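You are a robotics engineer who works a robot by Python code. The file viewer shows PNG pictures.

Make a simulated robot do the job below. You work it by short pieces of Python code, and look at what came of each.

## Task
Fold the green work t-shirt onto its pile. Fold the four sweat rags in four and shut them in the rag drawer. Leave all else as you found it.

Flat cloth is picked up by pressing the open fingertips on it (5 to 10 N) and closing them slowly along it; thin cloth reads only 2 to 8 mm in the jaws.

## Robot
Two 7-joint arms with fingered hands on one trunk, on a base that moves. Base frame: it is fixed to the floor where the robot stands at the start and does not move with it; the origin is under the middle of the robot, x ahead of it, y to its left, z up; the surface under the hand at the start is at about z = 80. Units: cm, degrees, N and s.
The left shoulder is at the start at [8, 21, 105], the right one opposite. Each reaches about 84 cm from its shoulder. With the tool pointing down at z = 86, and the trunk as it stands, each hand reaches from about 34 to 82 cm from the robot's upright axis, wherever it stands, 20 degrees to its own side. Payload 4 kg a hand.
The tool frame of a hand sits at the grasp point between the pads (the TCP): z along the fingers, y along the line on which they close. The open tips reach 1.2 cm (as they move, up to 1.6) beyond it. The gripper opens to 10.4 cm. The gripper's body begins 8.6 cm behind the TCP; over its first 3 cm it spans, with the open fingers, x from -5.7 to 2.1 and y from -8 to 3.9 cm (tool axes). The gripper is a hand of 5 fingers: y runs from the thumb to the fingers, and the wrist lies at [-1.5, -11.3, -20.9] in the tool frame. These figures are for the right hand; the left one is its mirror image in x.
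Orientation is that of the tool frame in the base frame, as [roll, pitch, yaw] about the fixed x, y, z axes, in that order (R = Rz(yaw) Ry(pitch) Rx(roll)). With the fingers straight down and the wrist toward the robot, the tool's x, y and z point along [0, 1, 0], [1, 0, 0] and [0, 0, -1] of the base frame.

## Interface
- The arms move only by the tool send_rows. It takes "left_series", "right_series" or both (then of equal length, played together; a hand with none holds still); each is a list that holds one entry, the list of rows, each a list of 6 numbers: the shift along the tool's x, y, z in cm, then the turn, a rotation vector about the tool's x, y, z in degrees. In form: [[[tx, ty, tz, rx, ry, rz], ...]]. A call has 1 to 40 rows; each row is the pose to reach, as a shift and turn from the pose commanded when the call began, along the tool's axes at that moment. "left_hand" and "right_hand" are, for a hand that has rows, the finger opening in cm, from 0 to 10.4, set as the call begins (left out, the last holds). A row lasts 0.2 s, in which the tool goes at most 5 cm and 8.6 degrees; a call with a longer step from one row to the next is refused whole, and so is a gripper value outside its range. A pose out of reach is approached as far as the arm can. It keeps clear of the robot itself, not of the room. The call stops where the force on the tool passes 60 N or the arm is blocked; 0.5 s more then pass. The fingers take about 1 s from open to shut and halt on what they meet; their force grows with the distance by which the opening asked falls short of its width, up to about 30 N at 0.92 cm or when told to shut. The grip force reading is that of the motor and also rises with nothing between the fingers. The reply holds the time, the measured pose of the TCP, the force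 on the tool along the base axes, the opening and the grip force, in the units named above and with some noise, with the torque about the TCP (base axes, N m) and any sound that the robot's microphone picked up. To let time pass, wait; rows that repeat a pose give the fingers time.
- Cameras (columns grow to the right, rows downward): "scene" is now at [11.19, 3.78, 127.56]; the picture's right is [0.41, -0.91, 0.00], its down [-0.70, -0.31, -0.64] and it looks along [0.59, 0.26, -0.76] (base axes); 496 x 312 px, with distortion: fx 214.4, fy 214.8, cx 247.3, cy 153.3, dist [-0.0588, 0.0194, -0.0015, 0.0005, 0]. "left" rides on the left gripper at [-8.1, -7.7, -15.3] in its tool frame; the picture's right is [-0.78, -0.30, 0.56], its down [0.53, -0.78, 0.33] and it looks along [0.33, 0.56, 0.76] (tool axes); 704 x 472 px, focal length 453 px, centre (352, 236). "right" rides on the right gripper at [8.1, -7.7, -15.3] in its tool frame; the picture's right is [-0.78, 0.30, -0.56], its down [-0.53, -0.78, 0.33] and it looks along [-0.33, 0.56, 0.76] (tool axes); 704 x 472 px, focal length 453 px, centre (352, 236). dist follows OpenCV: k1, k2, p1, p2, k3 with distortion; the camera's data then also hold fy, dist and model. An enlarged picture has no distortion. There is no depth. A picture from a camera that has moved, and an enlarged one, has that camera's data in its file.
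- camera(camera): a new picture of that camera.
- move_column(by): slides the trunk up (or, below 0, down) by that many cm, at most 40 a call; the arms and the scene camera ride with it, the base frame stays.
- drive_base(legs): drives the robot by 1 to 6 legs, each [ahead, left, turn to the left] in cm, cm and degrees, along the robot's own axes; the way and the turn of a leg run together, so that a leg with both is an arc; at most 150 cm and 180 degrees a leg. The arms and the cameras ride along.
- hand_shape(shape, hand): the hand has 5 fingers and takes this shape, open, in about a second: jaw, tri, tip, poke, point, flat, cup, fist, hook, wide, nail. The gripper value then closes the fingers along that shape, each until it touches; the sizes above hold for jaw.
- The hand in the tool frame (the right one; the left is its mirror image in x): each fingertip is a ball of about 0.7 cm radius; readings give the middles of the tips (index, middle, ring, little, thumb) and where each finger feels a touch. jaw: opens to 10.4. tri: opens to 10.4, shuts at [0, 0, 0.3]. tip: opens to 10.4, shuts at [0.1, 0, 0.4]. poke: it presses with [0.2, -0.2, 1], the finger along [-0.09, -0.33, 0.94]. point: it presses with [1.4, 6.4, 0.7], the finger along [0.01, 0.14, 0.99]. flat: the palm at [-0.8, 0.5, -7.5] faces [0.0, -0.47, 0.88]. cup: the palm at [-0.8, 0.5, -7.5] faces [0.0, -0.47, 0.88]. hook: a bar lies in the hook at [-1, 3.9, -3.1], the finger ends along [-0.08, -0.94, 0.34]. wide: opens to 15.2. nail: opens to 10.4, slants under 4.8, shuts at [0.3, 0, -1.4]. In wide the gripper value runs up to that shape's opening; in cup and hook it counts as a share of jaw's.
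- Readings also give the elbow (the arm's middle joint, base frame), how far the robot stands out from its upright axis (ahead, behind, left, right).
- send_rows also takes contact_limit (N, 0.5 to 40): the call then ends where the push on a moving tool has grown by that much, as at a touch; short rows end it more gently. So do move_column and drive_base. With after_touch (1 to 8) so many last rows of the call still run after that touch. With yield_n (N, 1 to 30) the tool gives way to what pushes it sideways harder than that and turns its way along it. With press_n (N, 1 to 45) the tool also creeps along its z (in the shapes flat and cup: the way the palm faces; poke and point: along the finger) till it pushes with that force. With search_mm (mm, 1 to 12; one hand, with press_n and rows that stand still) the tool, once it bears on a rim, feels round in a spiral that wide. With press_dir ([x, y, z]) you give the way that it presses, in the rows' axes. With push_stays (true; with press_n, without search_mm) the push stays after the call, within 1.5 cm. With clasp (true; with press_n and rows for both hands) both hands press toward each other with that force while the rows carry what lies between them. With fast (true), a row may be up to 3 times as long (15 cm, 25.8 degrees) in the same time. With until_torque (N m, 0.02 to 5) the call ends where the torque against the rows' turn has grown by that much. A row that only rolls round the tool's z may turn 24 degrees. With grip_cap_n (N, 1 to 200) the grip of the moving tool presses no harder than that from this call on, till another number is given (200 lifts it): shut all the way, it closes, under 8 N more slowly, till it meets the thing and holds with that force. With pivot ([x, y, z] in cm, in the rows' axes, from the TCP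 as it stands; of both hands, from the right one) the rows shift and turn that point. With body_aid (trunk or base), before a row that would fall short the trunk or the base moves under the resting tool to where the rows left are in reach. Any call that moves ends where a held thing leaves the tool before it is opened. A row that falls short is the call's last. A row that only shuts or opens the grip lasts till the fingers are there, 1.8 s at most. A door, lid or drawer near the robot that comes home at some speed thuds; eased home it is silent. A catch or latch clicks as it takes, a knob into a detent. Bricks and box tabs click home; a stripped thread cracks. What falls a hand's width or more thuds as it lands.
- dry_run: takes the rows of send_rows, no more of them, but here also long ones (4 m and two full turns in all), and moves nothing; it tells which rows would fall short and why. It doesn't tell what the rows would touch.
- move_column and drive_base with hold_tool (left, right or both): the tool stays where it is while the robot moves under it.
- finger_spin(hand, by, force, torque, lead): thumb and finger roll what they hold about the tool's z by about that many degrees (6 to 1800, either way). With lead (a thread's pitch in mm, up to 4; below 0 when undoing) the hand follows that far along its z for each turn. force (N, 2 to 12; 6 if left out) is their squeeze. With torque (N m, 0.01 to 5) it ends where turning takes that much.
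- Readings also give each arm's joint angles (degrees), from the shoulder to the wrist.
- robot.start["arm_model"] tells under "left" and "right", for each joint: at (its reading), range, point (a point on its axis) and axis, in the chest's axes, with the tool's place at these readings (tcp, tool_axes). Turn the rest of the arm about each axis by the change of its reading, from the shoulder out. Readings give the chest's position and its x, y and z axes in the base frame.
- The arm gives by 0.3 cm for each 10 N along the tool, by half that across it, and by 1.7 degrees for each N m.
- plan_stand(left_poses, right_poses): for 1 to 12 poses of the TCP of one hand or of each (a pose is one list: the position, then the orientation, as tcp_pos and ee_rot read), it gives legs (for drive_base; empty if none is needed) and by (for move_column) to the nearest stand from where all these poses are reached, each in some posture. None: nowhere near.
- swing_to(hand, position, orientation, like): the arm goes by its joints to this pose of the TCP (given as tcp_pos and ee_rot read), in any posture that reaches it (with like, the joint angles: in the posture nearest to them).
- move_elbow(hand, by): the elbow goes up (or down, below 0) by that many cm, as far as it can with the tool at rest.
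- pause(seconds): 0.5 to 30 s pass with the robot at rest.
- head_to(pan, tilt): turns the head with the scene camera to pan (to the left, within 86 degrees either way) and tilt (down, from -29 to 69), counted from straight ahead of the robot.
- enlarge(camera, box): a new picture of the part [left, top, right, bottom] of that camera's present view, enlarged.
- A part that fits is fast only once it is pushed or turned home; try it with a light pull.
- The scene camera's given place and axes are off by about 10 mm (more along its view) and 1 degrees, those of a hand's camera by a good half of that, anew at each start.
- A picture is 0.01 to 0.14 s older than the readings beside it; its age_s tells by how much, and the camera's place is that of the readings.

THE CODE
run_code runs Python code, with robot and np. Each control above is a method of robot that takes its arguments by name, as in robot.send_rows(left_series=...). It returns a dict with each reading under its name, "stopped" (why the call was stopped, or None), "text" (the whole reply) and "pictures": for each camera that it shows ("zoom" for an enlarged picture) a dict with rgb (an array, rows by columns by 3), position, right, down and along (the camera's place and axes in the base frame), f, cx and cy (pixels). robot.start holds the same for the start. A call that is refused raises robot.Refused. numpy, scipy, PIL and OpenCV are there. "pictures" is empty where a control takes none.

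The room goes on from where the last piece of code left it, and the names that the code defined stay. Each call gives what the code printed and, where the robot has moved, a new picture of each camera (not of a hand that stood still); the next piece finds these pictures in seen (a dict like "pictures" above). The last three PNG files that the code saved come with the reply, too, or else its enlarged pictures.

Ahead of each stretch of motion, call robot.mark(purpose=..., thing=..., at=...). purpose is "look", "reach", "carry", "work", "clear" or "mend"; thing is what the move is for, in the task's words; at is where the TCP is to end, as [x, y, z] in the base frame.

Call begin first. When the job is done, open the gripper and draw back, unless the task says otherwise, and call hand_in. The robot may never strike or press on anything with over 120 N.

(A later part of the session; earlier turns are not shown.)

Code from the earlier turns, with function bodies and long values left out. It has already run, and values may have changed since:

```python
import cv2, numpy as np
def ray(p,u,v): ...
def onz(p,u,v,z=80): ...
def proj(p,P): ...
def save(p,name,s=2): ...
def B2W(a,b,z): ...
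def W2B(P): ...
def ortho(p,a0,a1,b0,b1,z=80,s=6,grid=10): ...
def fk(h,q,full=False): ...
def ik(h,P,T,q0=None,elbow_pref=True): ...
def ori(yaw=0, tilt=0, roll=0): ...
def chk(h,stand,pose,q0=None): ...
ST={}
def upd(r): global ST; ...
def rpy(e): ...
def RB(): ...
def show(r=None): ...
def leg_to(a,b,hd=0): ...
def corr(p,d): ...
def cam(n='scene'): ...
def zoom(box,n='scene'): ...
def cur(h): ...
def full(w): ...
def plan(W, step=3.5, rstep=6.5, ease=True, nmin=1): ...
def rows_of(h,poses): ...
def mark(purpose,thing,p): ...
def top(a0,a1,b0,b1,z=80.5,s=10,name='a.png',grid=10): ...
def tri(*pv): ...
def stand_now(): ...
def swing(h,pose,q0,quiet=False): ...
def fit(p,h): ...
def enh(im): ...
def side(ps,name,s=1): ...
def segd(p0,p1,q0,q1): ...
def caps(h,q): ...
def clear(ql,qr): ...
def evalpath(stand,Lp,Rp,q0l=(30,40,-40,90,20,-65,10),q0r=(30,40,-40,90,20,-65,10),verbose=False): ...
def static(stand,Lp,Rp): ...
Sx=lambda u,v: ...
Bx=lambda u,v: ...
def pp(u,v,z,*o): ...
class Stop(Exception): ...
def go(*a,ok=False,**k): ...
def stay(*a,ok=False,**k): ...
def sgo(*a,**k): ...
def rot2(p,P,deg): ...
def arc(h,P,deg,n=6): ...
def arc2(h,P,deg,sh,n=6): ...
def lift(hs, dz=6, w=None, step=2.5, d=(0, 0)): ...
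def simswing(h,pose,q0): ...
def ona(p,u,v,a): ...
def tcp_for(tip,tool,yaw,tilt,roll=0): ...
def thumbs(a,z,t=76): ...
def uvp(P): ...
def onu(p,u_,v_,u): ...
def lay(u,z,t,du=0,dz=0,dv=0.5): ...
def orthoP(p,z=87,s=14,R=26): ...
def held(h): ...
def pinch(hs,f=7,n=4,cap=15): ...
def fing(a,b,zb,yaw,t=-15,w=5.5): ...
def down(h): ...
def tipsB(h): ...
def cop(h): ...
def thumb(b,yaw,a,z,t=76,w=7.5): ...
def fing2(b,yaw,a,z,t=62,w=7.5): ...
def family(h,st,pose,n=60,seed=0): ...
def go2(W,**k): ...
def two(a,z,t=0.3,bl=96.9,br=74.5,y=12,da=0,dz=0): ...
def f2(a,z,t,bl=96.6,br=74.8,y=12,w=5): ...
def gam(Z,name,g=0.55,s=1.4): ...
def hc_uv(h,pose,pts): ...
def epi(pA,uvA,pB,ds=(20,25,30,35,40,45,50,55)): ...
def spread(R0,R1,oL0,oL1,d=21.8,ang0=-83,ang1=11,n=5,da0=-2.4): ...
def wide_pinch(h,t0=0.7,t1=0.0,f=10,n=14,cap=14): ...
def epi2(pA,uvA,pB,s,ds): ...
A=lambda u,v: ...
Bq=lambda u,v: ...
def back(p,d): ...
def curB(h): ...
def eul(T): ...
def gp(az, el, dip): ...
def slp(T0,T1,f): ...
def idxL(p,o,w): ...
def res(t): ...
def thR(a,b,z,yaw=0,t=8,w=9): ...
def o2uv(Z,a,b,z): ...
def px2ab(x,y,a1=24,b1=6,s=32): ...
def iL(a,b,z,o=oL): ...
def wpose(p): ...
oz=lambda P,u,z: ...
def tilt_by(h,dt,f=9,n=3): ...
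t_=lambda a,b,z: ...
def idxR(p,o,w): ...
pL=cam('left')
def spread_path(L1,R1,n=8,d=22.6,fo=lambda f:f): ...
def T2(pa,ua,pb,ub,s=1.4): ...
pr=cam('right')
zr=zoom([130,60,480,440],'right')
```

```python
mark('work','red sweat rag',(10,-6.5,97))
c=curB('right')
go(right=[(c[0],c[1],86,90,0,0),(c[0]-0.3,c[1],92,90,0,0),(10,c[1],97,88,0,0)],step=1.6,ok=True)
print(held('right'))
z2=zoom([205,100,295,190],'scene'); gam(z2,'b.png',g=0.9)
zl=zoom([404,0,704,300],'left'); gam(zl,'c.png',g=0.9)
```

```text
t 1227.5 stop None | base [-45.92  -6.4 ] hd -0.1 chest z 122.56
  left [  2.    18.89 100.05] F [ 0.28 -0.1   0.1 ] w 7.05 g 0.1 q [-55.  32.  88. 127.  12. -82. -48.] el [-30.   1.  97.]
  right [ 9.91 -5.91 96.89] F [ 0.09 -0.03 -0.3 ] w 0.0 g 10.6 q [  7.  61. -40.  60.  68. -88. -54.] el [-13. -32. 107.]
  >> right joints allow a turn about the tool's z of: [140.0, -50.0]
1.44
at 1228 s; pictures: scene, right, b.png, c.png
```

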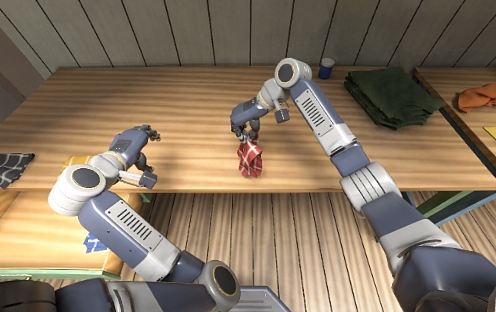

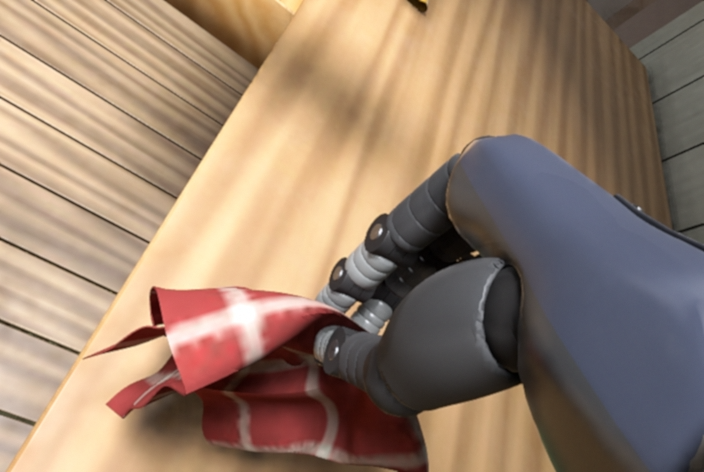

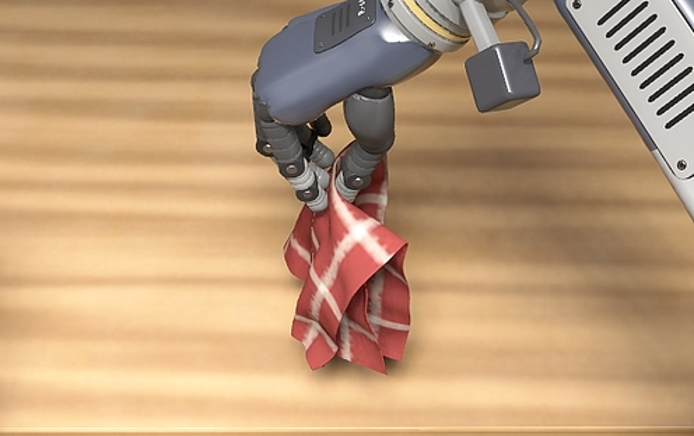

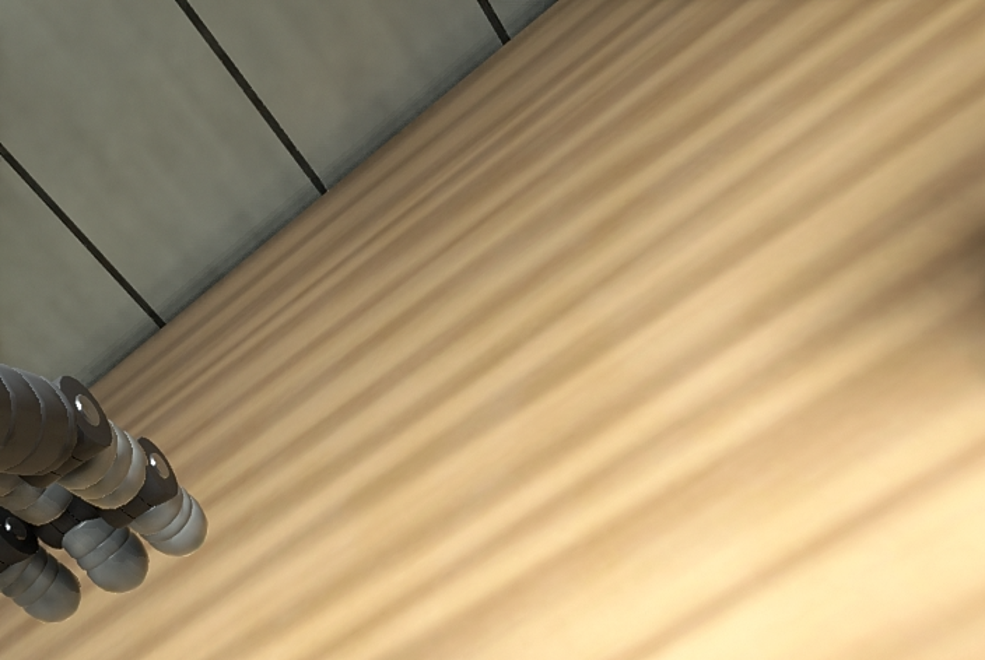

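```python
for uv,z in [((78,192),40),((78,192),60),((98,203),0),((2,265),40),((400,172),0),((250,112),0),((140,185),0),((232,160),0)]:
    print(uv,z,np.round(W2B(onz(pL,*uv,z))))
print(np.round(W2B(np.array([0,0,0.]))))
Rp=[(8,-7,98,65,0,0),(4,-9,99,30,2,0),(2,-12,99,0,5,0)]
d=go(right=Rp,dry=True)
```

```text
(78, 192) 40 [-348.  215.   40.]
(78, 192) 60 [-271.  167.   60.]
(98, 203) 0 [-423.  265.    0.]
(2, 265) 40 [-378.  146.   40.]
(400, 172) 0 [-75. 174.   0.]
(250, 112) 0 [-244.  325.    0.]
(140, 185) 0 [-358.  269.    0.]
(232, 160) 0 [-231.  251.    0.]
[-37.   0.   0.]
dry 16 rows: every row is in reach
right fingertips at the last pose, as now bent (base frame): [[41.1, 2.5, 98.5], [41.7, 0.7, 98.5], [42.0, -0.9, 98.8], [42.5, -2.3, 100.1], [39.9, 1.2, 98.5]]
at 1229 s; pictures: scene
```

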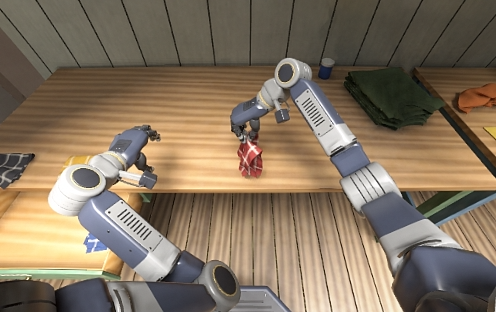

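```python
mark('carry','red sweat rag',(2,-12,99))
go(right=Rp,step=3,rstep=6)
print(held('right'))
z2=zoom([225,125,305,215],'scene'); gam(z2,'b.png',g=0.9)
zr=zoom([130,200,480,472],'right'); gam(zr,'a.png',g=0.8)
```

```text
t 1233.2 stop None | base [-45.92  -6.4 ] hd -0.1 chest z 122.62
  left [  2.    18.89 100.03] F [-0.64 -0.3   0.2 ] w 7.05 g 0.1 q [-55.  32.  88. 127.  12. -82. -48.] el [-30.   0.  97.]
  right [  1.91 -12.08  98.8 ] F [-0.11 -0.6  -0.4 ] w 0.0 g 10.9 q [  11.   36.  -49.  112.    1. -103.   40.] el [-22. -32.  98.]
  >> right joints allow a turn about the tool's z of: [20.0, -230.0]
1.54
at 1233 s; pictures: scene, right, b.png, a.png
```

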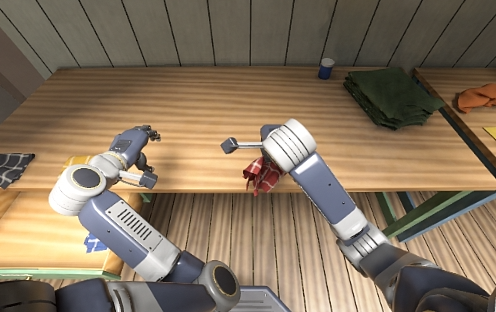

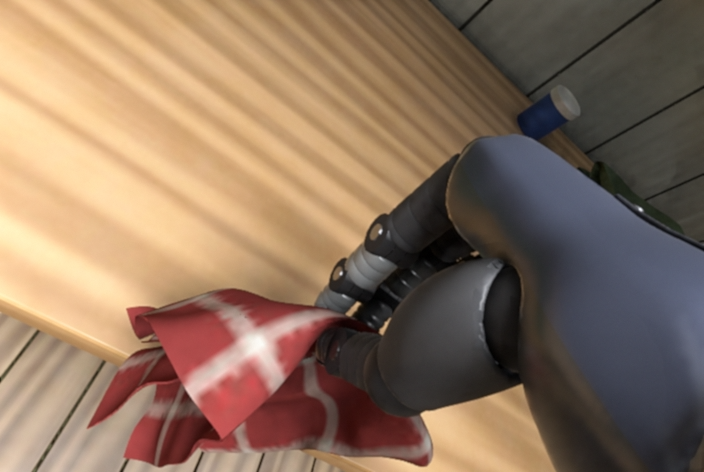

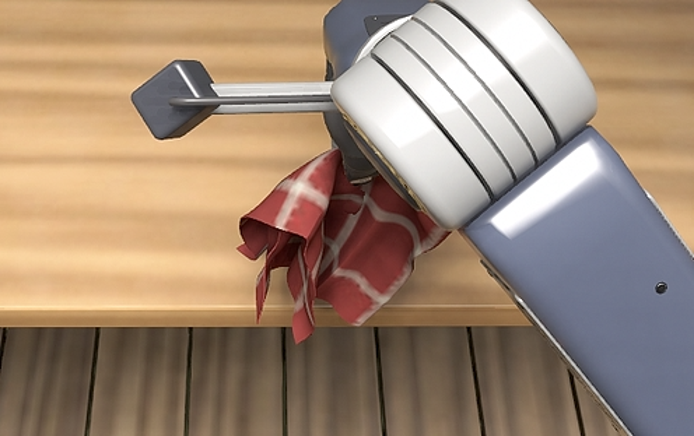

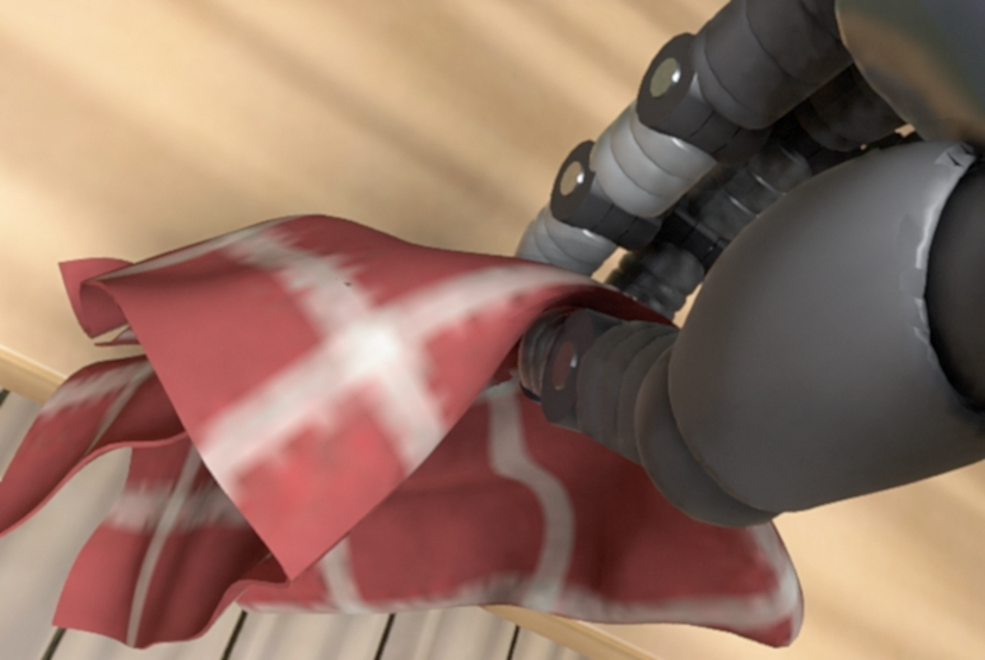

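```python
pr=cam('right')
def T3(ur,us): return np.round(tri((pr,ur),(z2,(us[0]/1.4,us[1]/1.4))),1)
for n,ur,us in [('ridge L a',(222,437),(305,238)),('ridge L b',(222,437),(240,217)),('bulge',(141,315),(240,217)),('far corner',(127,308),(238,249)),('c1',(88,427),(258,323)),('c2',(125,457),(298,343)),('R end',(430,463),(450,232)),('bot',(212,452),(362,326)),('X',(255,345),(296,190)),('c2b',(160,465),(312,330))]:
    print(n,T3(ur,us))
zz=zoom([238,150,288,200],'scene'); gam(zz,'b.png',g=0.75,s=2.2)
zr=zoom([60,270,300,472],'right'); gam(zr,'a.png',g=0.8)
```

```text
ridge L a [-4.1 -9.  98.8  0. ]
ridge L b [ -5.9  -6.3 104.7   0.9]
bulge [-0.8 -5.3 95.8  0.1]
far corner [ 2.2 -5.  87.5  0.1]
c1 [-3.8 -6.4 88.6  0.1]
c2 [-4.  -8.8 86.4  0.1]
R end [ -2.6 -17.2  98.3   0.8]
bot [ -2.2 -13.2  85.2   0. ]
X [-1.3 -8.6 99.4  0. ]
c2b [-4.2 -9.8 88.7  0.1]
at 1233 s; pictures: b.png, a.png
```

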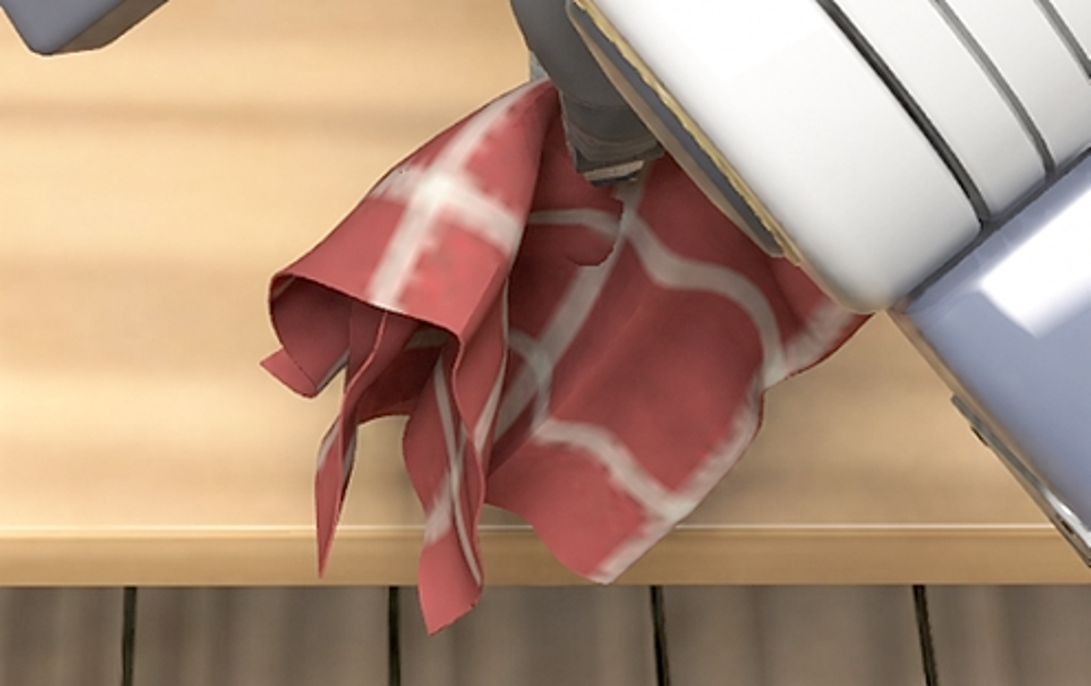

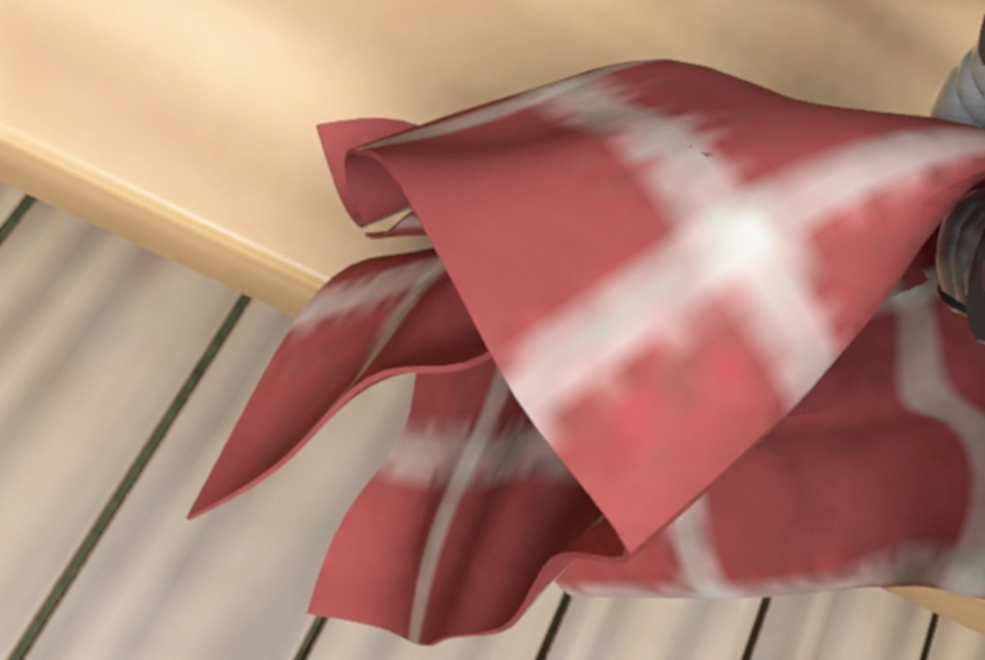

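```python
l1=leg_to(-62,3,0);lt=leg_to(-65,69,0);l2=[lt[0]-l1[0],lt[1]-l1[1],0]
print(l1,l2)
mark('carry','red sweat rag',(-17,63,99))
r=upd(robot.drive_base(legs=[l1,l2]))
print(r['stopped'],stand_now(),curB('right'),curB('left'),held('right'))
top(-35,25,30,100,z=66,s=13,grid=5,name='a.png')
```

```text
[-16.092848743410986, 9.374259553916007, 0.15000000000000568] [-3.086392084501707, 65.99603531277297, 0]
None (np.float64(-64.40536840202529), np.float64(70.21199910019457), np.float64(0.05000000000000071), np.float64(122.79)) [-16.66  64.41  98.86  -0.05   5.3   -0.2 ] [-16.86  95.49 100.01  -3.85  25.1    0.2 ] 1.54
at 1239 s; pictures: scene, right, left, a.png
```

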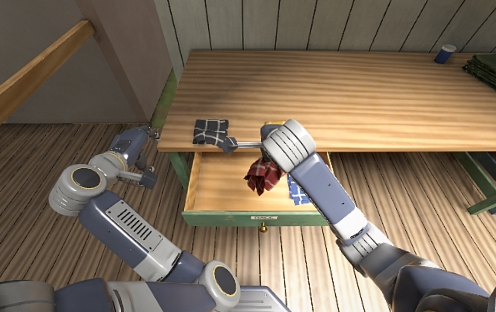

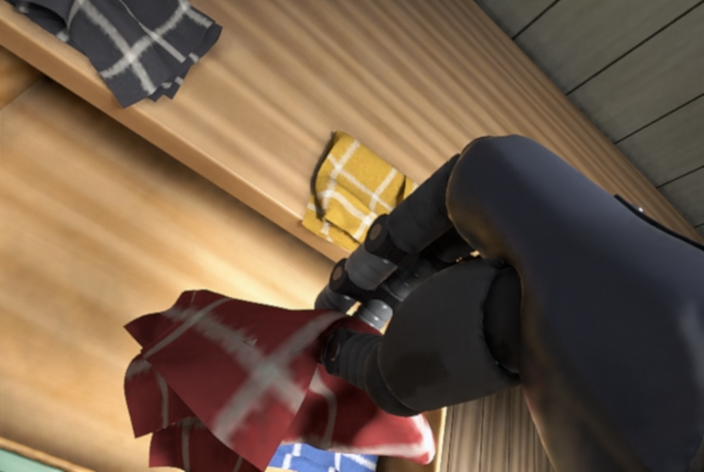

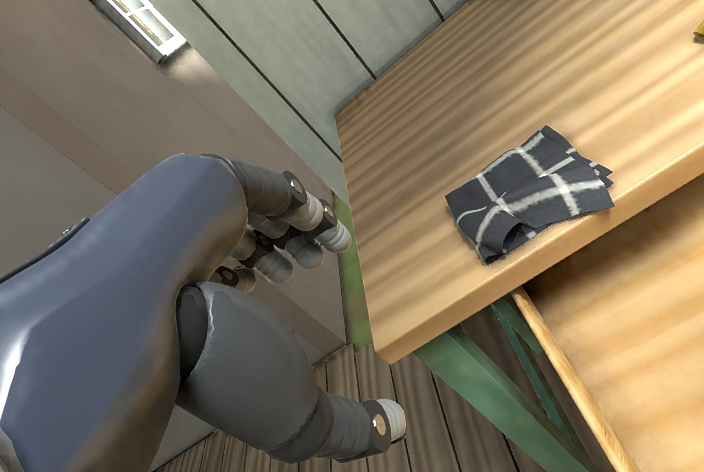

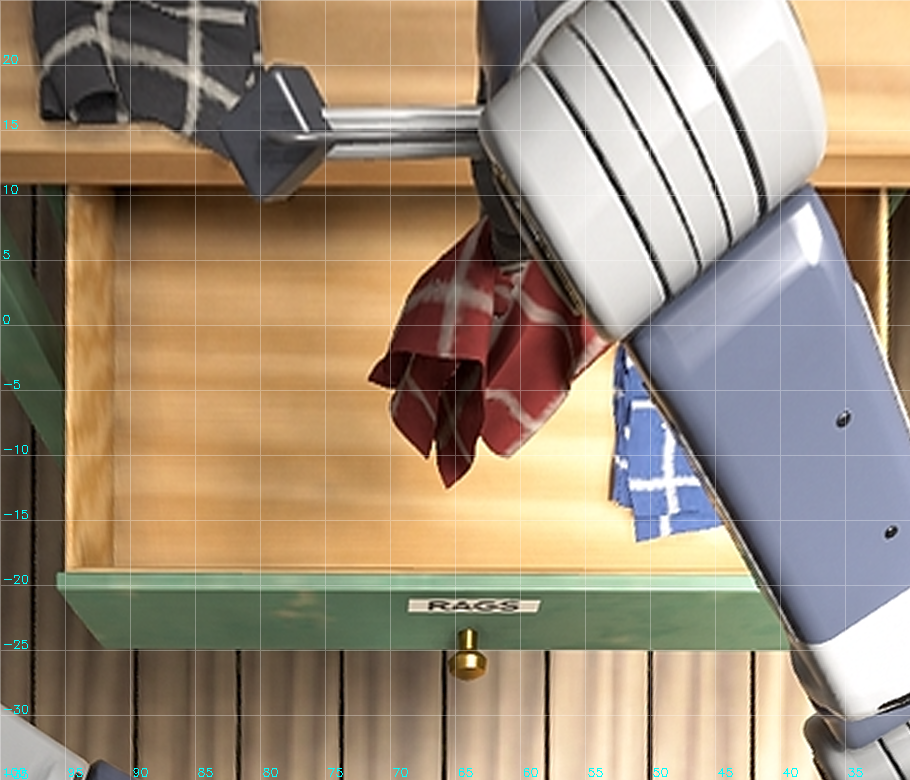

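```python
zz=zoom([238,150,288,200],'scene'); gam(zz,'b.png',g=0.65,s=2.2)
zr=zoom([60,270,300,472],'right'); gam(zr,'a.png',g=0.55)
zl=zoom([420,100,640,290],'left'); gam(zl,'c.png',g=0.7)
pr=cam('right')
```

```text
at 1240 s; pictures: b.png, a.png, c.png
```

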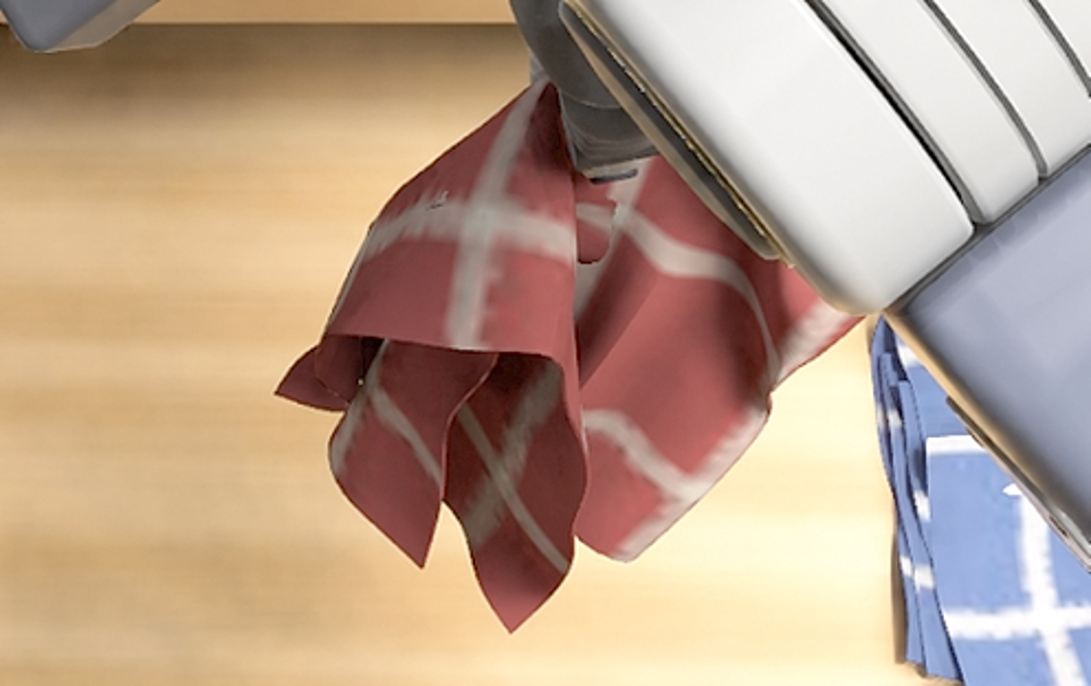

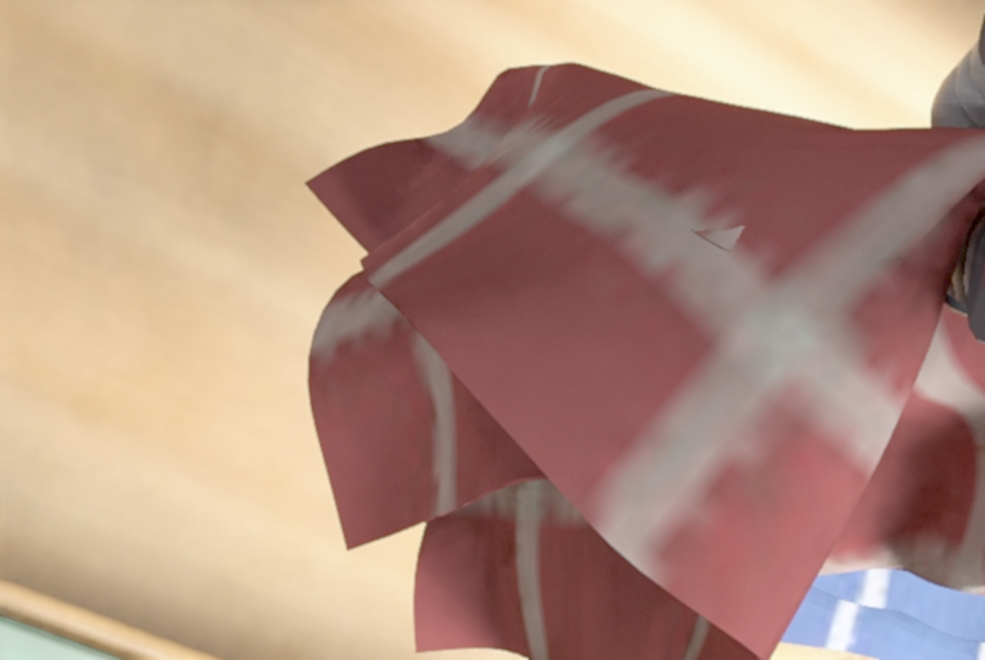

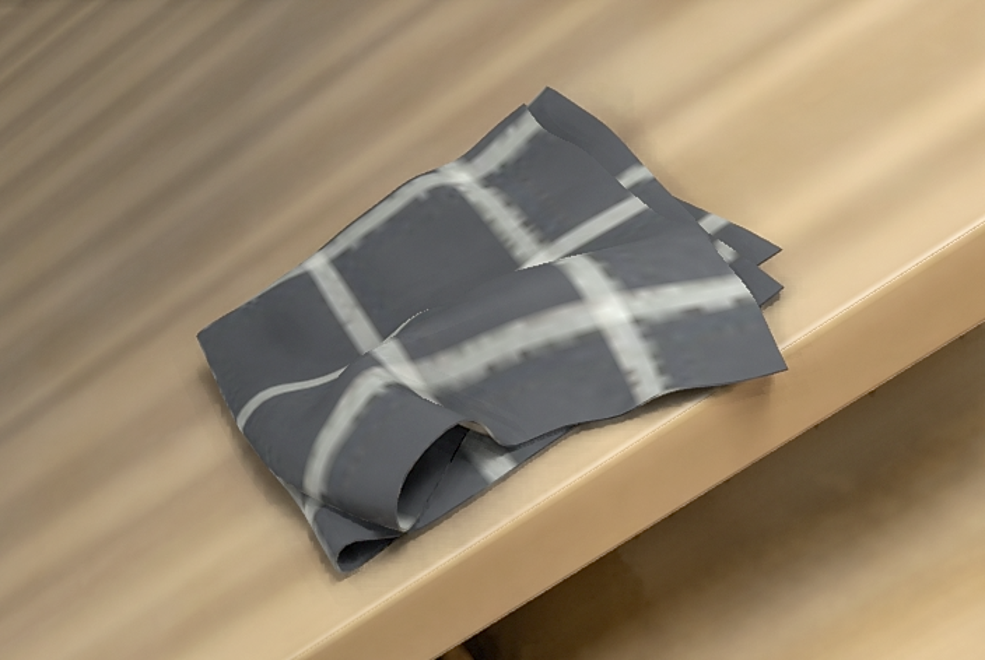

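```python
print(stand_now(), curB('right'), held('right'))
def T4(ur,us): return np.round(tri((zr,(ur[0]/1.4,ur[1]/1.4)),(zz,(us[0]/2.2,us[1]/2.2))),1)
for n,ur,us in [('far corner',(306,183),(275,393)),('inner c1',(348,548),(423,569)),('c2',(416,651),(511,633)),('X',(775,345),(480,222)),('mid stripe end',(620,535),(463,349)),('next stripe end',(378,283),(327,336)),('ridge end',(762,660),(560,362))]:
    print(n,T4(ur,us))
```

```text
(np.float64(-64.40536840202529), np.float64(70.21199910019457), np.float64(0.05000000000000071), np.float64(122.79)) [-16.66  64.41  98.86  -0.05   5.3   -0.2 ] 1.54
far corner [-17.5  71.2  87.8   0.1]
inner c1 [-22.   67.9  87.7   0.1]
c2 [-22.7  65.9  86.1   0.1]
X [-20.7  67.   99.2   0.1]
mid stripe end [-22.6  67.4  97.7   0. ]
next stripe end [-20.4  70.1  94.7   0.2]
ridge end [-23.2  65.6  98.1   0.1]
at 1240 s; pictures: none, as the robot has not moved
```

```python
ql=ST['left_joint angles'];qr=ST['right_joint angles']
A=[(-22,62.5,96,-7,5,0),(-28.5,60.5,92.5,-15,5,0)]
print(evalpath(stand_now(),None,[tuple(curB('right'))]+A,ql,qr,verbose=True))
Bp=[(-28.5,60.5,84,-15,5,0),(-24,60.5,82.7,-15,2,0),(-19.5,60.5,80,-15,-5,0),(-16,60.5,77.5,-12,-12,0),(-12,60.4,72.5,-5,-14,0),(-9,60.4,68.6,0,-14,0)]
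s=stand_now()
print(evalpath((s[0],s[1],0,114.3),None,Bp,ql,[0,10,-50,125,-20,-100,60],verbose=True))
d=go(right=A,dry=True)
```

```text
right [-16.66  64.41  98.86  -0.05   5.3   -0.2 ] [  11.   36.  -49.  112.    0. -102.   40.] e 0.0 el [-41.  44.  98.]
right [-22.   62.5  96.   -7.    5.    0. ] [  15.   23.  -55.  121.  -13. -105.   43.] e 0.0 el [-47.  45.  95.]
right [-28.5  60.5  92.5 -15.    5.    0. ] [ 13.  -3. -54. 128. -36. -97.  41.] e 0.0 el [-59.  48.  93.]
[ 0.  10.3 99.   4.6]
right [-28.5  60.5  84.  -15.    5.    0. ] [  4.  -2. -45. 128. -35. -98.  41.] e 0.0 el [-59.  48.  84.]
right [-24.   60.5  82.7 -15.    2.    0. ] [  6.   7. -41. 119. -25. -98.  41.] e 0.0 el [-54.  48.  84.]
right [-19.5  60.5  80.  -15.   -5.    0. ] [  6.  17. -36. 106. -13. -97.  41.] e 0.0 el [-50.  47.  85.]
right [-16.   60.5  77.5 -12.  -12.    0. ] [  6.  25. -32.  93.  -2. -95.  37.] e 0.0 el [-46.  47.  86.]
right [-12.   60.4  72.5  -5.  -14.    0. ] [  6.  28. -31.  78.   3. -83.  30.] e 0.0 el [-44.  47.  87.]
right [ -9.   60.4  68.6   0.  -14.    0. ] [  5.  32. -31.  65.   7. -72.  24.] e 0.0 el [-42.  47.  88.]
[ 0.  17.  99.   4.8]
dry 6 rows: every row is in reach
right fingertips at the last pose, as now bent (base frame): [[-11.7, 60.7, 92.2], [-11.6, 58.9, 92.1], [-11.7, 57.3, 92.4], [-11.6, 55.8, 93.7], [-13.2, 59.8, 92.1]]
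at 1240 s; pictures: scene
```

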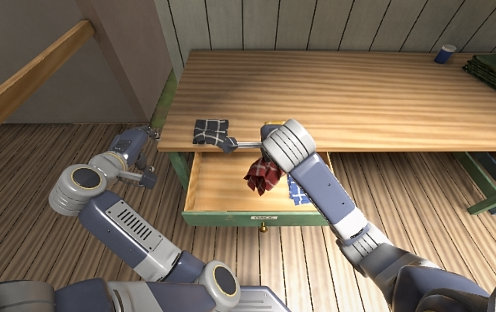

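```python
mark('carry','red sweat rag',(-16,60.5,77.5))
go(right=A,step=2.0,quiet=True)
upd(robot.move_column(by=-8.5))
print(curB('right'),ST['stopped'])
sgo(right=Bp[1:4],step=1.5,rstep=4)
print(held('right'))
zr=zoom([60,200,480,472],'right'); gam(zr,'a.png',g=0.65)
top(-40,5,45,80,z=76,s=20,grid=5,name='b.png')
```

```text
[-28.64  60.57  84.16 -14.95   4.9   -0.1 ] None
t 1247.2 stop None | base [-64.46  70.04] hd 0.1 chest z 114.25
  left [-16.91  95.61  91.49] F [-0.39 -0.82  0.3 ] w 7.05 g 0.1 q [-55.  32.  88. 127.  12. -82. -48.] el [-49.  77.  89.]
  right [-15.96  60.36  77.48] F [-0.57 -0.12 -0.6 ] w 0.0 g 10.3 q [ 18.  29. -48.  94.   4. -94.  44.] el [-45.  44.  87.]
  >> right joints allow a turn about the tool's z of: [40.0, -170.0]
1.54
at 1247 s; pictures: scene, right, left, a.png, b.png
```

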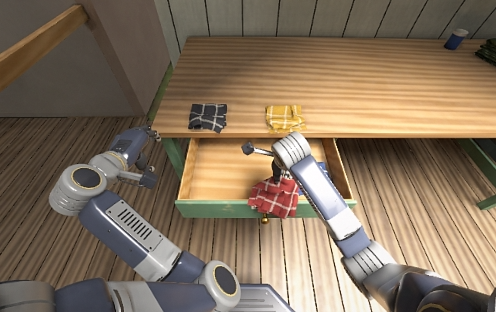

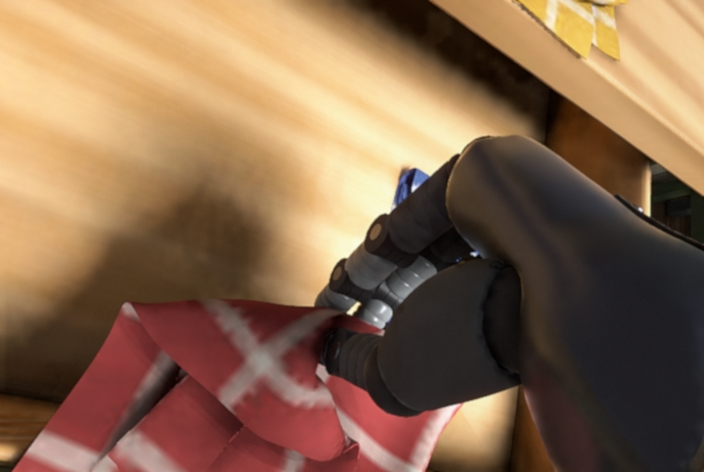

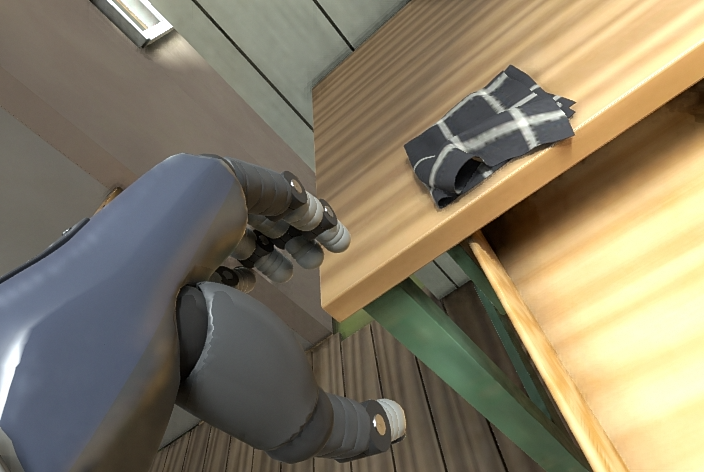

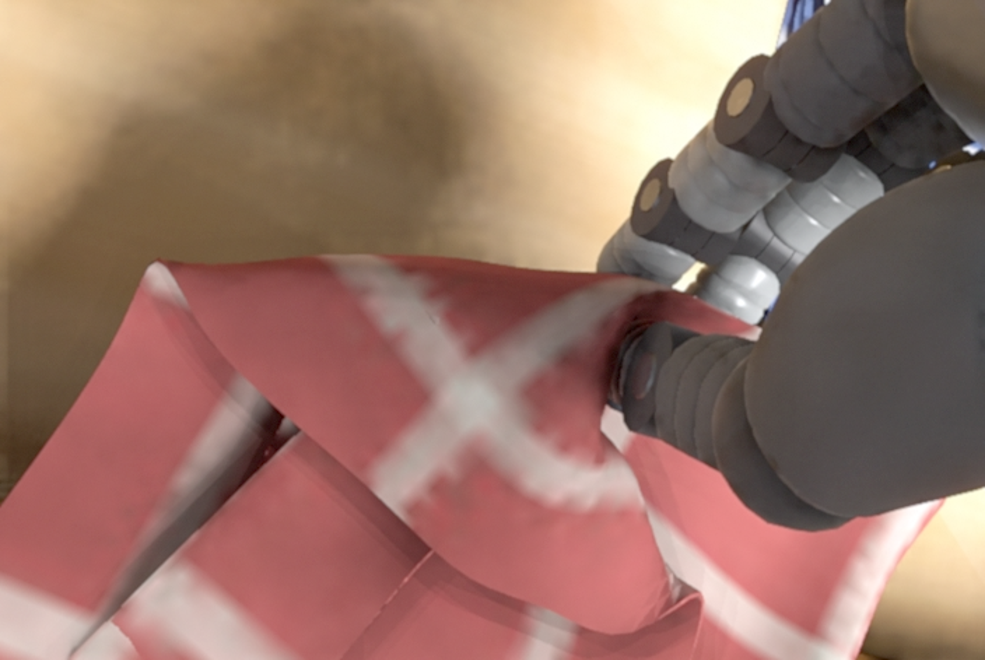

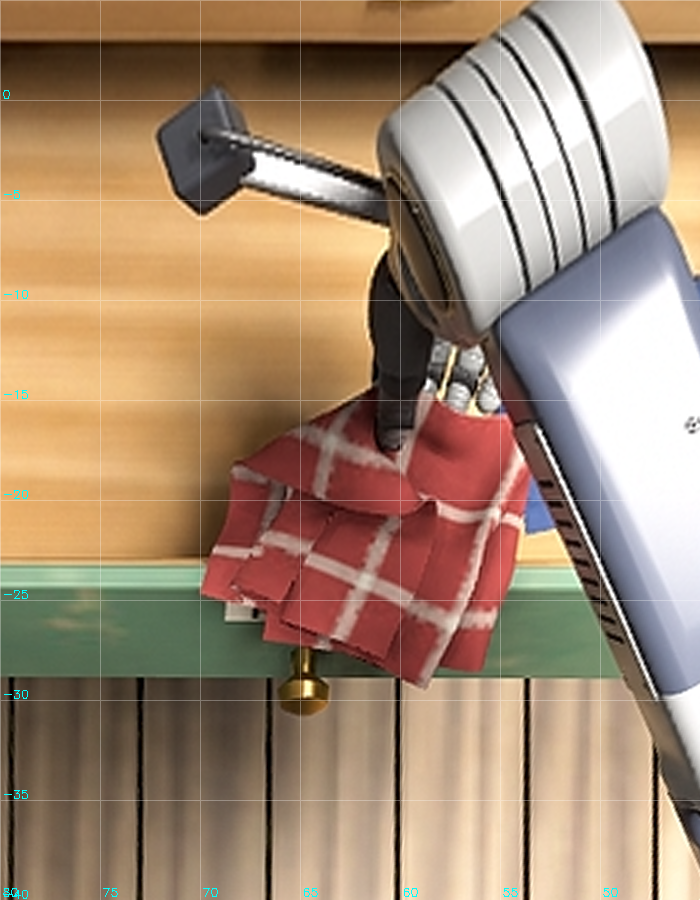

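```python
ql=ST['left_joint angles'];qr=ST['right_joint angles'];s=stand_now()
for zc in (114.3,122,128,134):
  for yaw,roll in ((-25,0),(-15,-20),(-35,-10)):
    P=[(-19,60.4,82,-15,-10,0),(-23,60.4,86.5,-20,-5,0),(-27.5,60.4,85,yaw,-5,roll/2),(-24,60.4,83,yaw,-22,roll),(-20,60.4,80,yaw,-42,roll),(-17,60.4,78,yaw,-55,roll),(-14,60.4,75,yaw/2,-40,roll/2)]
    print(zc,yaw,roll,evalpath((s[0],s[1],0,zc),None,P,ql,qr,verbose=(zc==128 and yaw==-25)))
```

```text
114.3 -25 0 [ 0.   0.  99.   3.1]
114.3 -15 -20 [ 0.   0.  99.   1.3]
114.3 -35 -10 [ 0.   0.  99.   0.3]
122 -25 0 [ 0.  10.4 99.   6.1]
122 -15 -20 [ 0.   0.  99.   6.2]
122 -35 -10 [ 0.   0.2 99.   6.2]
right [-19.   60.4  82.  -15.  -10.    0. ] [ 22.  14. -52.  89.  -9. -79.  46.] e 0.0 el [-52.  46.  99.]
right [-23.   60.4  86.5 -20.   -5.    0. ] [ 22.   4. -53. 104. -21. -86.  49.] e 0.0 el [-56.  47.  98.]
right [-27.5  60.4  85.  -25.   -5.    0. ] [ 21.  -8. -50. 107. -32. -83.  52.] e 0.0 el [-62.  50.  98.]
right [-24.   60.4  83.  -25.  -22.    0. ] [ 17.  12. -44.  94.  -4. -93.  51.] e 0.0 el [-53.  46.  98.]
right [-20.   60.4  80.  -25.  -42.    0. ] [ 10.  30. -34.  64.  20. -94.  45.] e 0.0 el [-44.  46. 101.]
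right [-17.   60.4  78.  -25.  -55.    0. ] [  2.  46. -27.  30.  30. -88.  35.] e 0.0 el [-37.  48. 106.]
right [-14.   60.4  75.  -12.5 -40.    0. ] [ -0.  44. -32.  33.  24. -76.  30.] e 0.0 el [-37.  48. 105.]
128 -25 0 [ 0.  21.4 99.   3.6]
128 -15 -20 [ 0.8  0.  99.   4.9]
128 -35 -10 [ 0.  11.  99.   6.2]
134 -25 0 [ 0.1  0.  99.   2.8]
134 -15 -20 [ 3.  0. 99.  4.]
134 -35 -10 [ 0.8  0.  99.   5.5]
at 1247 s; pictures: none, as the robot has not moved
```

```python
mark('mend','red sweat rag',(-27.5,60.4,85))
r=upd(robot.move_column(by=8,hold_tool='right'));print(r['stopped'],curB('right'),stand_now())
sgo(right=[(-19,60.4,81.5,-15,-12,0),(-23,60.4,85,-20,-10,0),(-27.5,60.4,85,-25,-8,0)],rh=0,grip_cap_n=6,step=1.8,rstep=4)
print(held('right'))
zr=zoom([60,200,480,472],'right'); gam(zr,'a.png',g=0.65)
zz=zoom([235,165,315,245],'scene'); gam(zz,'b.png',g=0.65,s=2.0)
```

```text
None [-15.88  60.35  77.25 -12.05 -11.8    0.  ] (np.float64(-64.41977681080328), np.float64(70.2913237354379), np.float64(0.05000000000000071), np.float64(122.13))
t 1251.6 stop None | base [-64.46  70.04] hd 0.1 chest z 122.13
  left [-16.88  95.48  99.5 ] F [ 0.82 -0.08  0.1 ] w 7.05 g 0.1 q [-55.  32.  88. 127.  11. -82. -48.] el [-49.  77.  97.]
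  right [-27.64  60.5   85.21] F [-0.6  -0.21  0.4 ] w 0.0 g 5.6 q [  21.    4.  -56.  115.  -22. -101.   53.] el [-57.  47.  92.]
  >> right joints allow a turn about the tool's z of: [20.0, -260.0]
1.5
at 1253 s; pictures: scene, right, left, a.png, b.png
```

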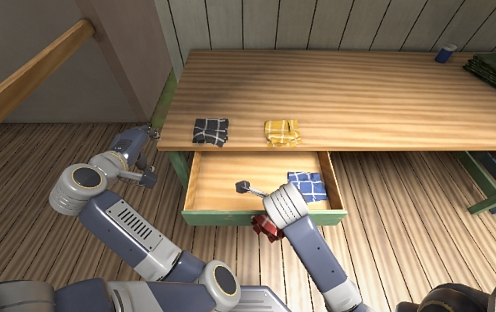

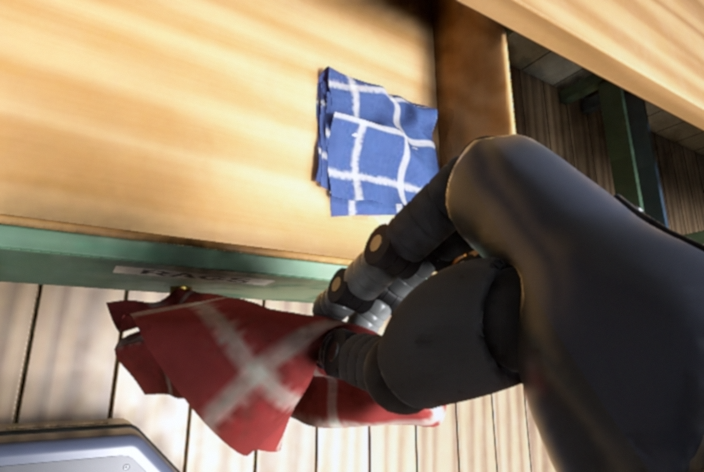

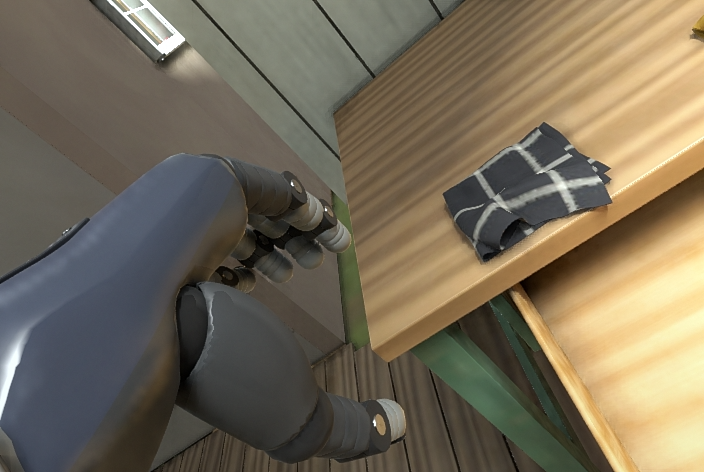

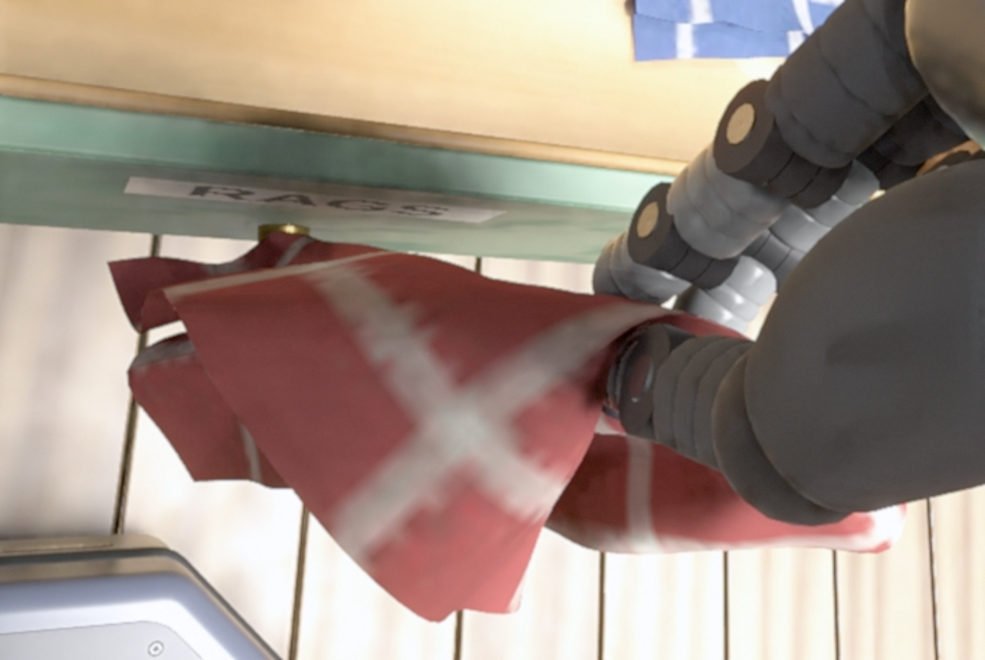

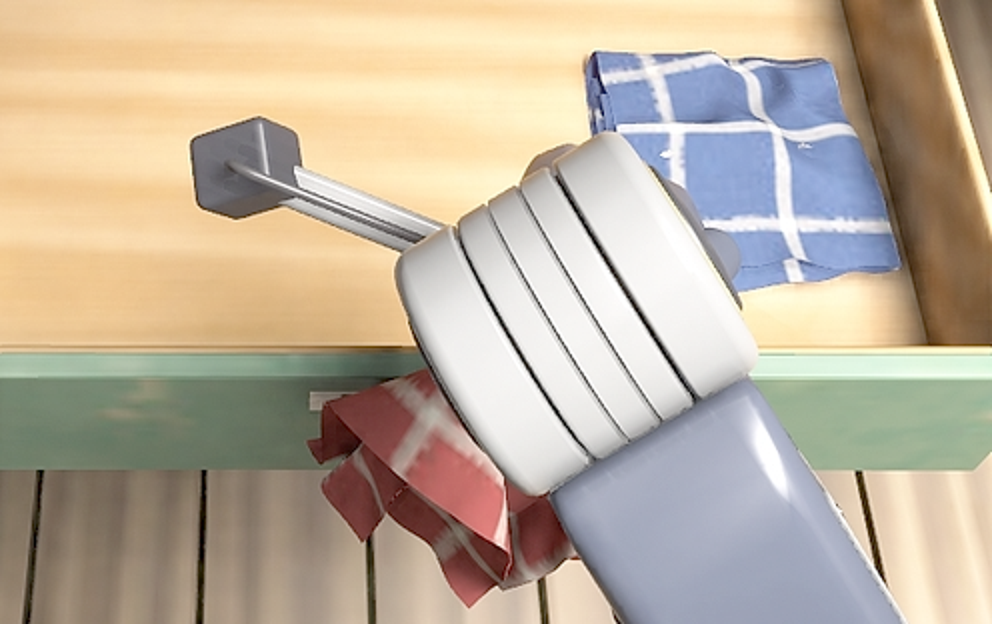

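```python
mark('mend','red sweat rag',(-19,60.4,79.5))
P=[(-25,60.4,83.5,-25,-22,-3),(-21.5,60.4,81,-25,-42,-6),(-19,60.4,79.3,-25,-56,-8)]
print(evalpath(stand_now(),None,P,ST['left_joint angles'],ST['right_joint angles'],verbose=True))
sgo(right=P,step=1.5,rstep=5)
print(held('right'))
zr=zoom([60,200,480,472],'right'); gam(zr,'a.png',g=0.65)
zz=zoom([235,165,315,245],'scene'); gam(zz,'b.png',g=0.65,s=2.0)
```

```text
right [-25.   60.4  83.5 -25.  -22.   -3. ] [  16.   19.  -47.  101.   -1. -108.   54.] e 0.0 el [-49.  45.  93.]
right [-21.5  60.4  81.  -25.  -42.   -6. ] [   9.   33.  -36.   74.   19. -110.   51.] e 0.0 el [-42.  46.  96.]
right [-19.   60.4  79.3 -25.  -56.   -8. ] [   3.   45.  -30.   47.   28. -107.   46.] e 0.0 el [-37.  47. 100.]
[ 0.   5.4 99.   6.2]
t 1255.8 stop None | base [-64.46  70.04] hd 0.1 chest z 122.17
  left [-16.8   95.48  99.41] F [0.07 0.19 0.2 ] w 7.05 g 0.1 q [-55.  32.  88. 127.  12. -82. -48.] el [-49.  77.  97.]
  right [-18.94  60.36  79.38] F [ 0.2   0.57 -0.1 ] w 0.0 g 5.9 q [   5.   46.  -35.   48.   32. -106.   47.] el [-37.  46. 100.]
  >> right joints allow a turn about the tool's z of: [40.0, -90.0]
1.5
at 1256 s; pictures: scene, right, a.png, b.png
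```

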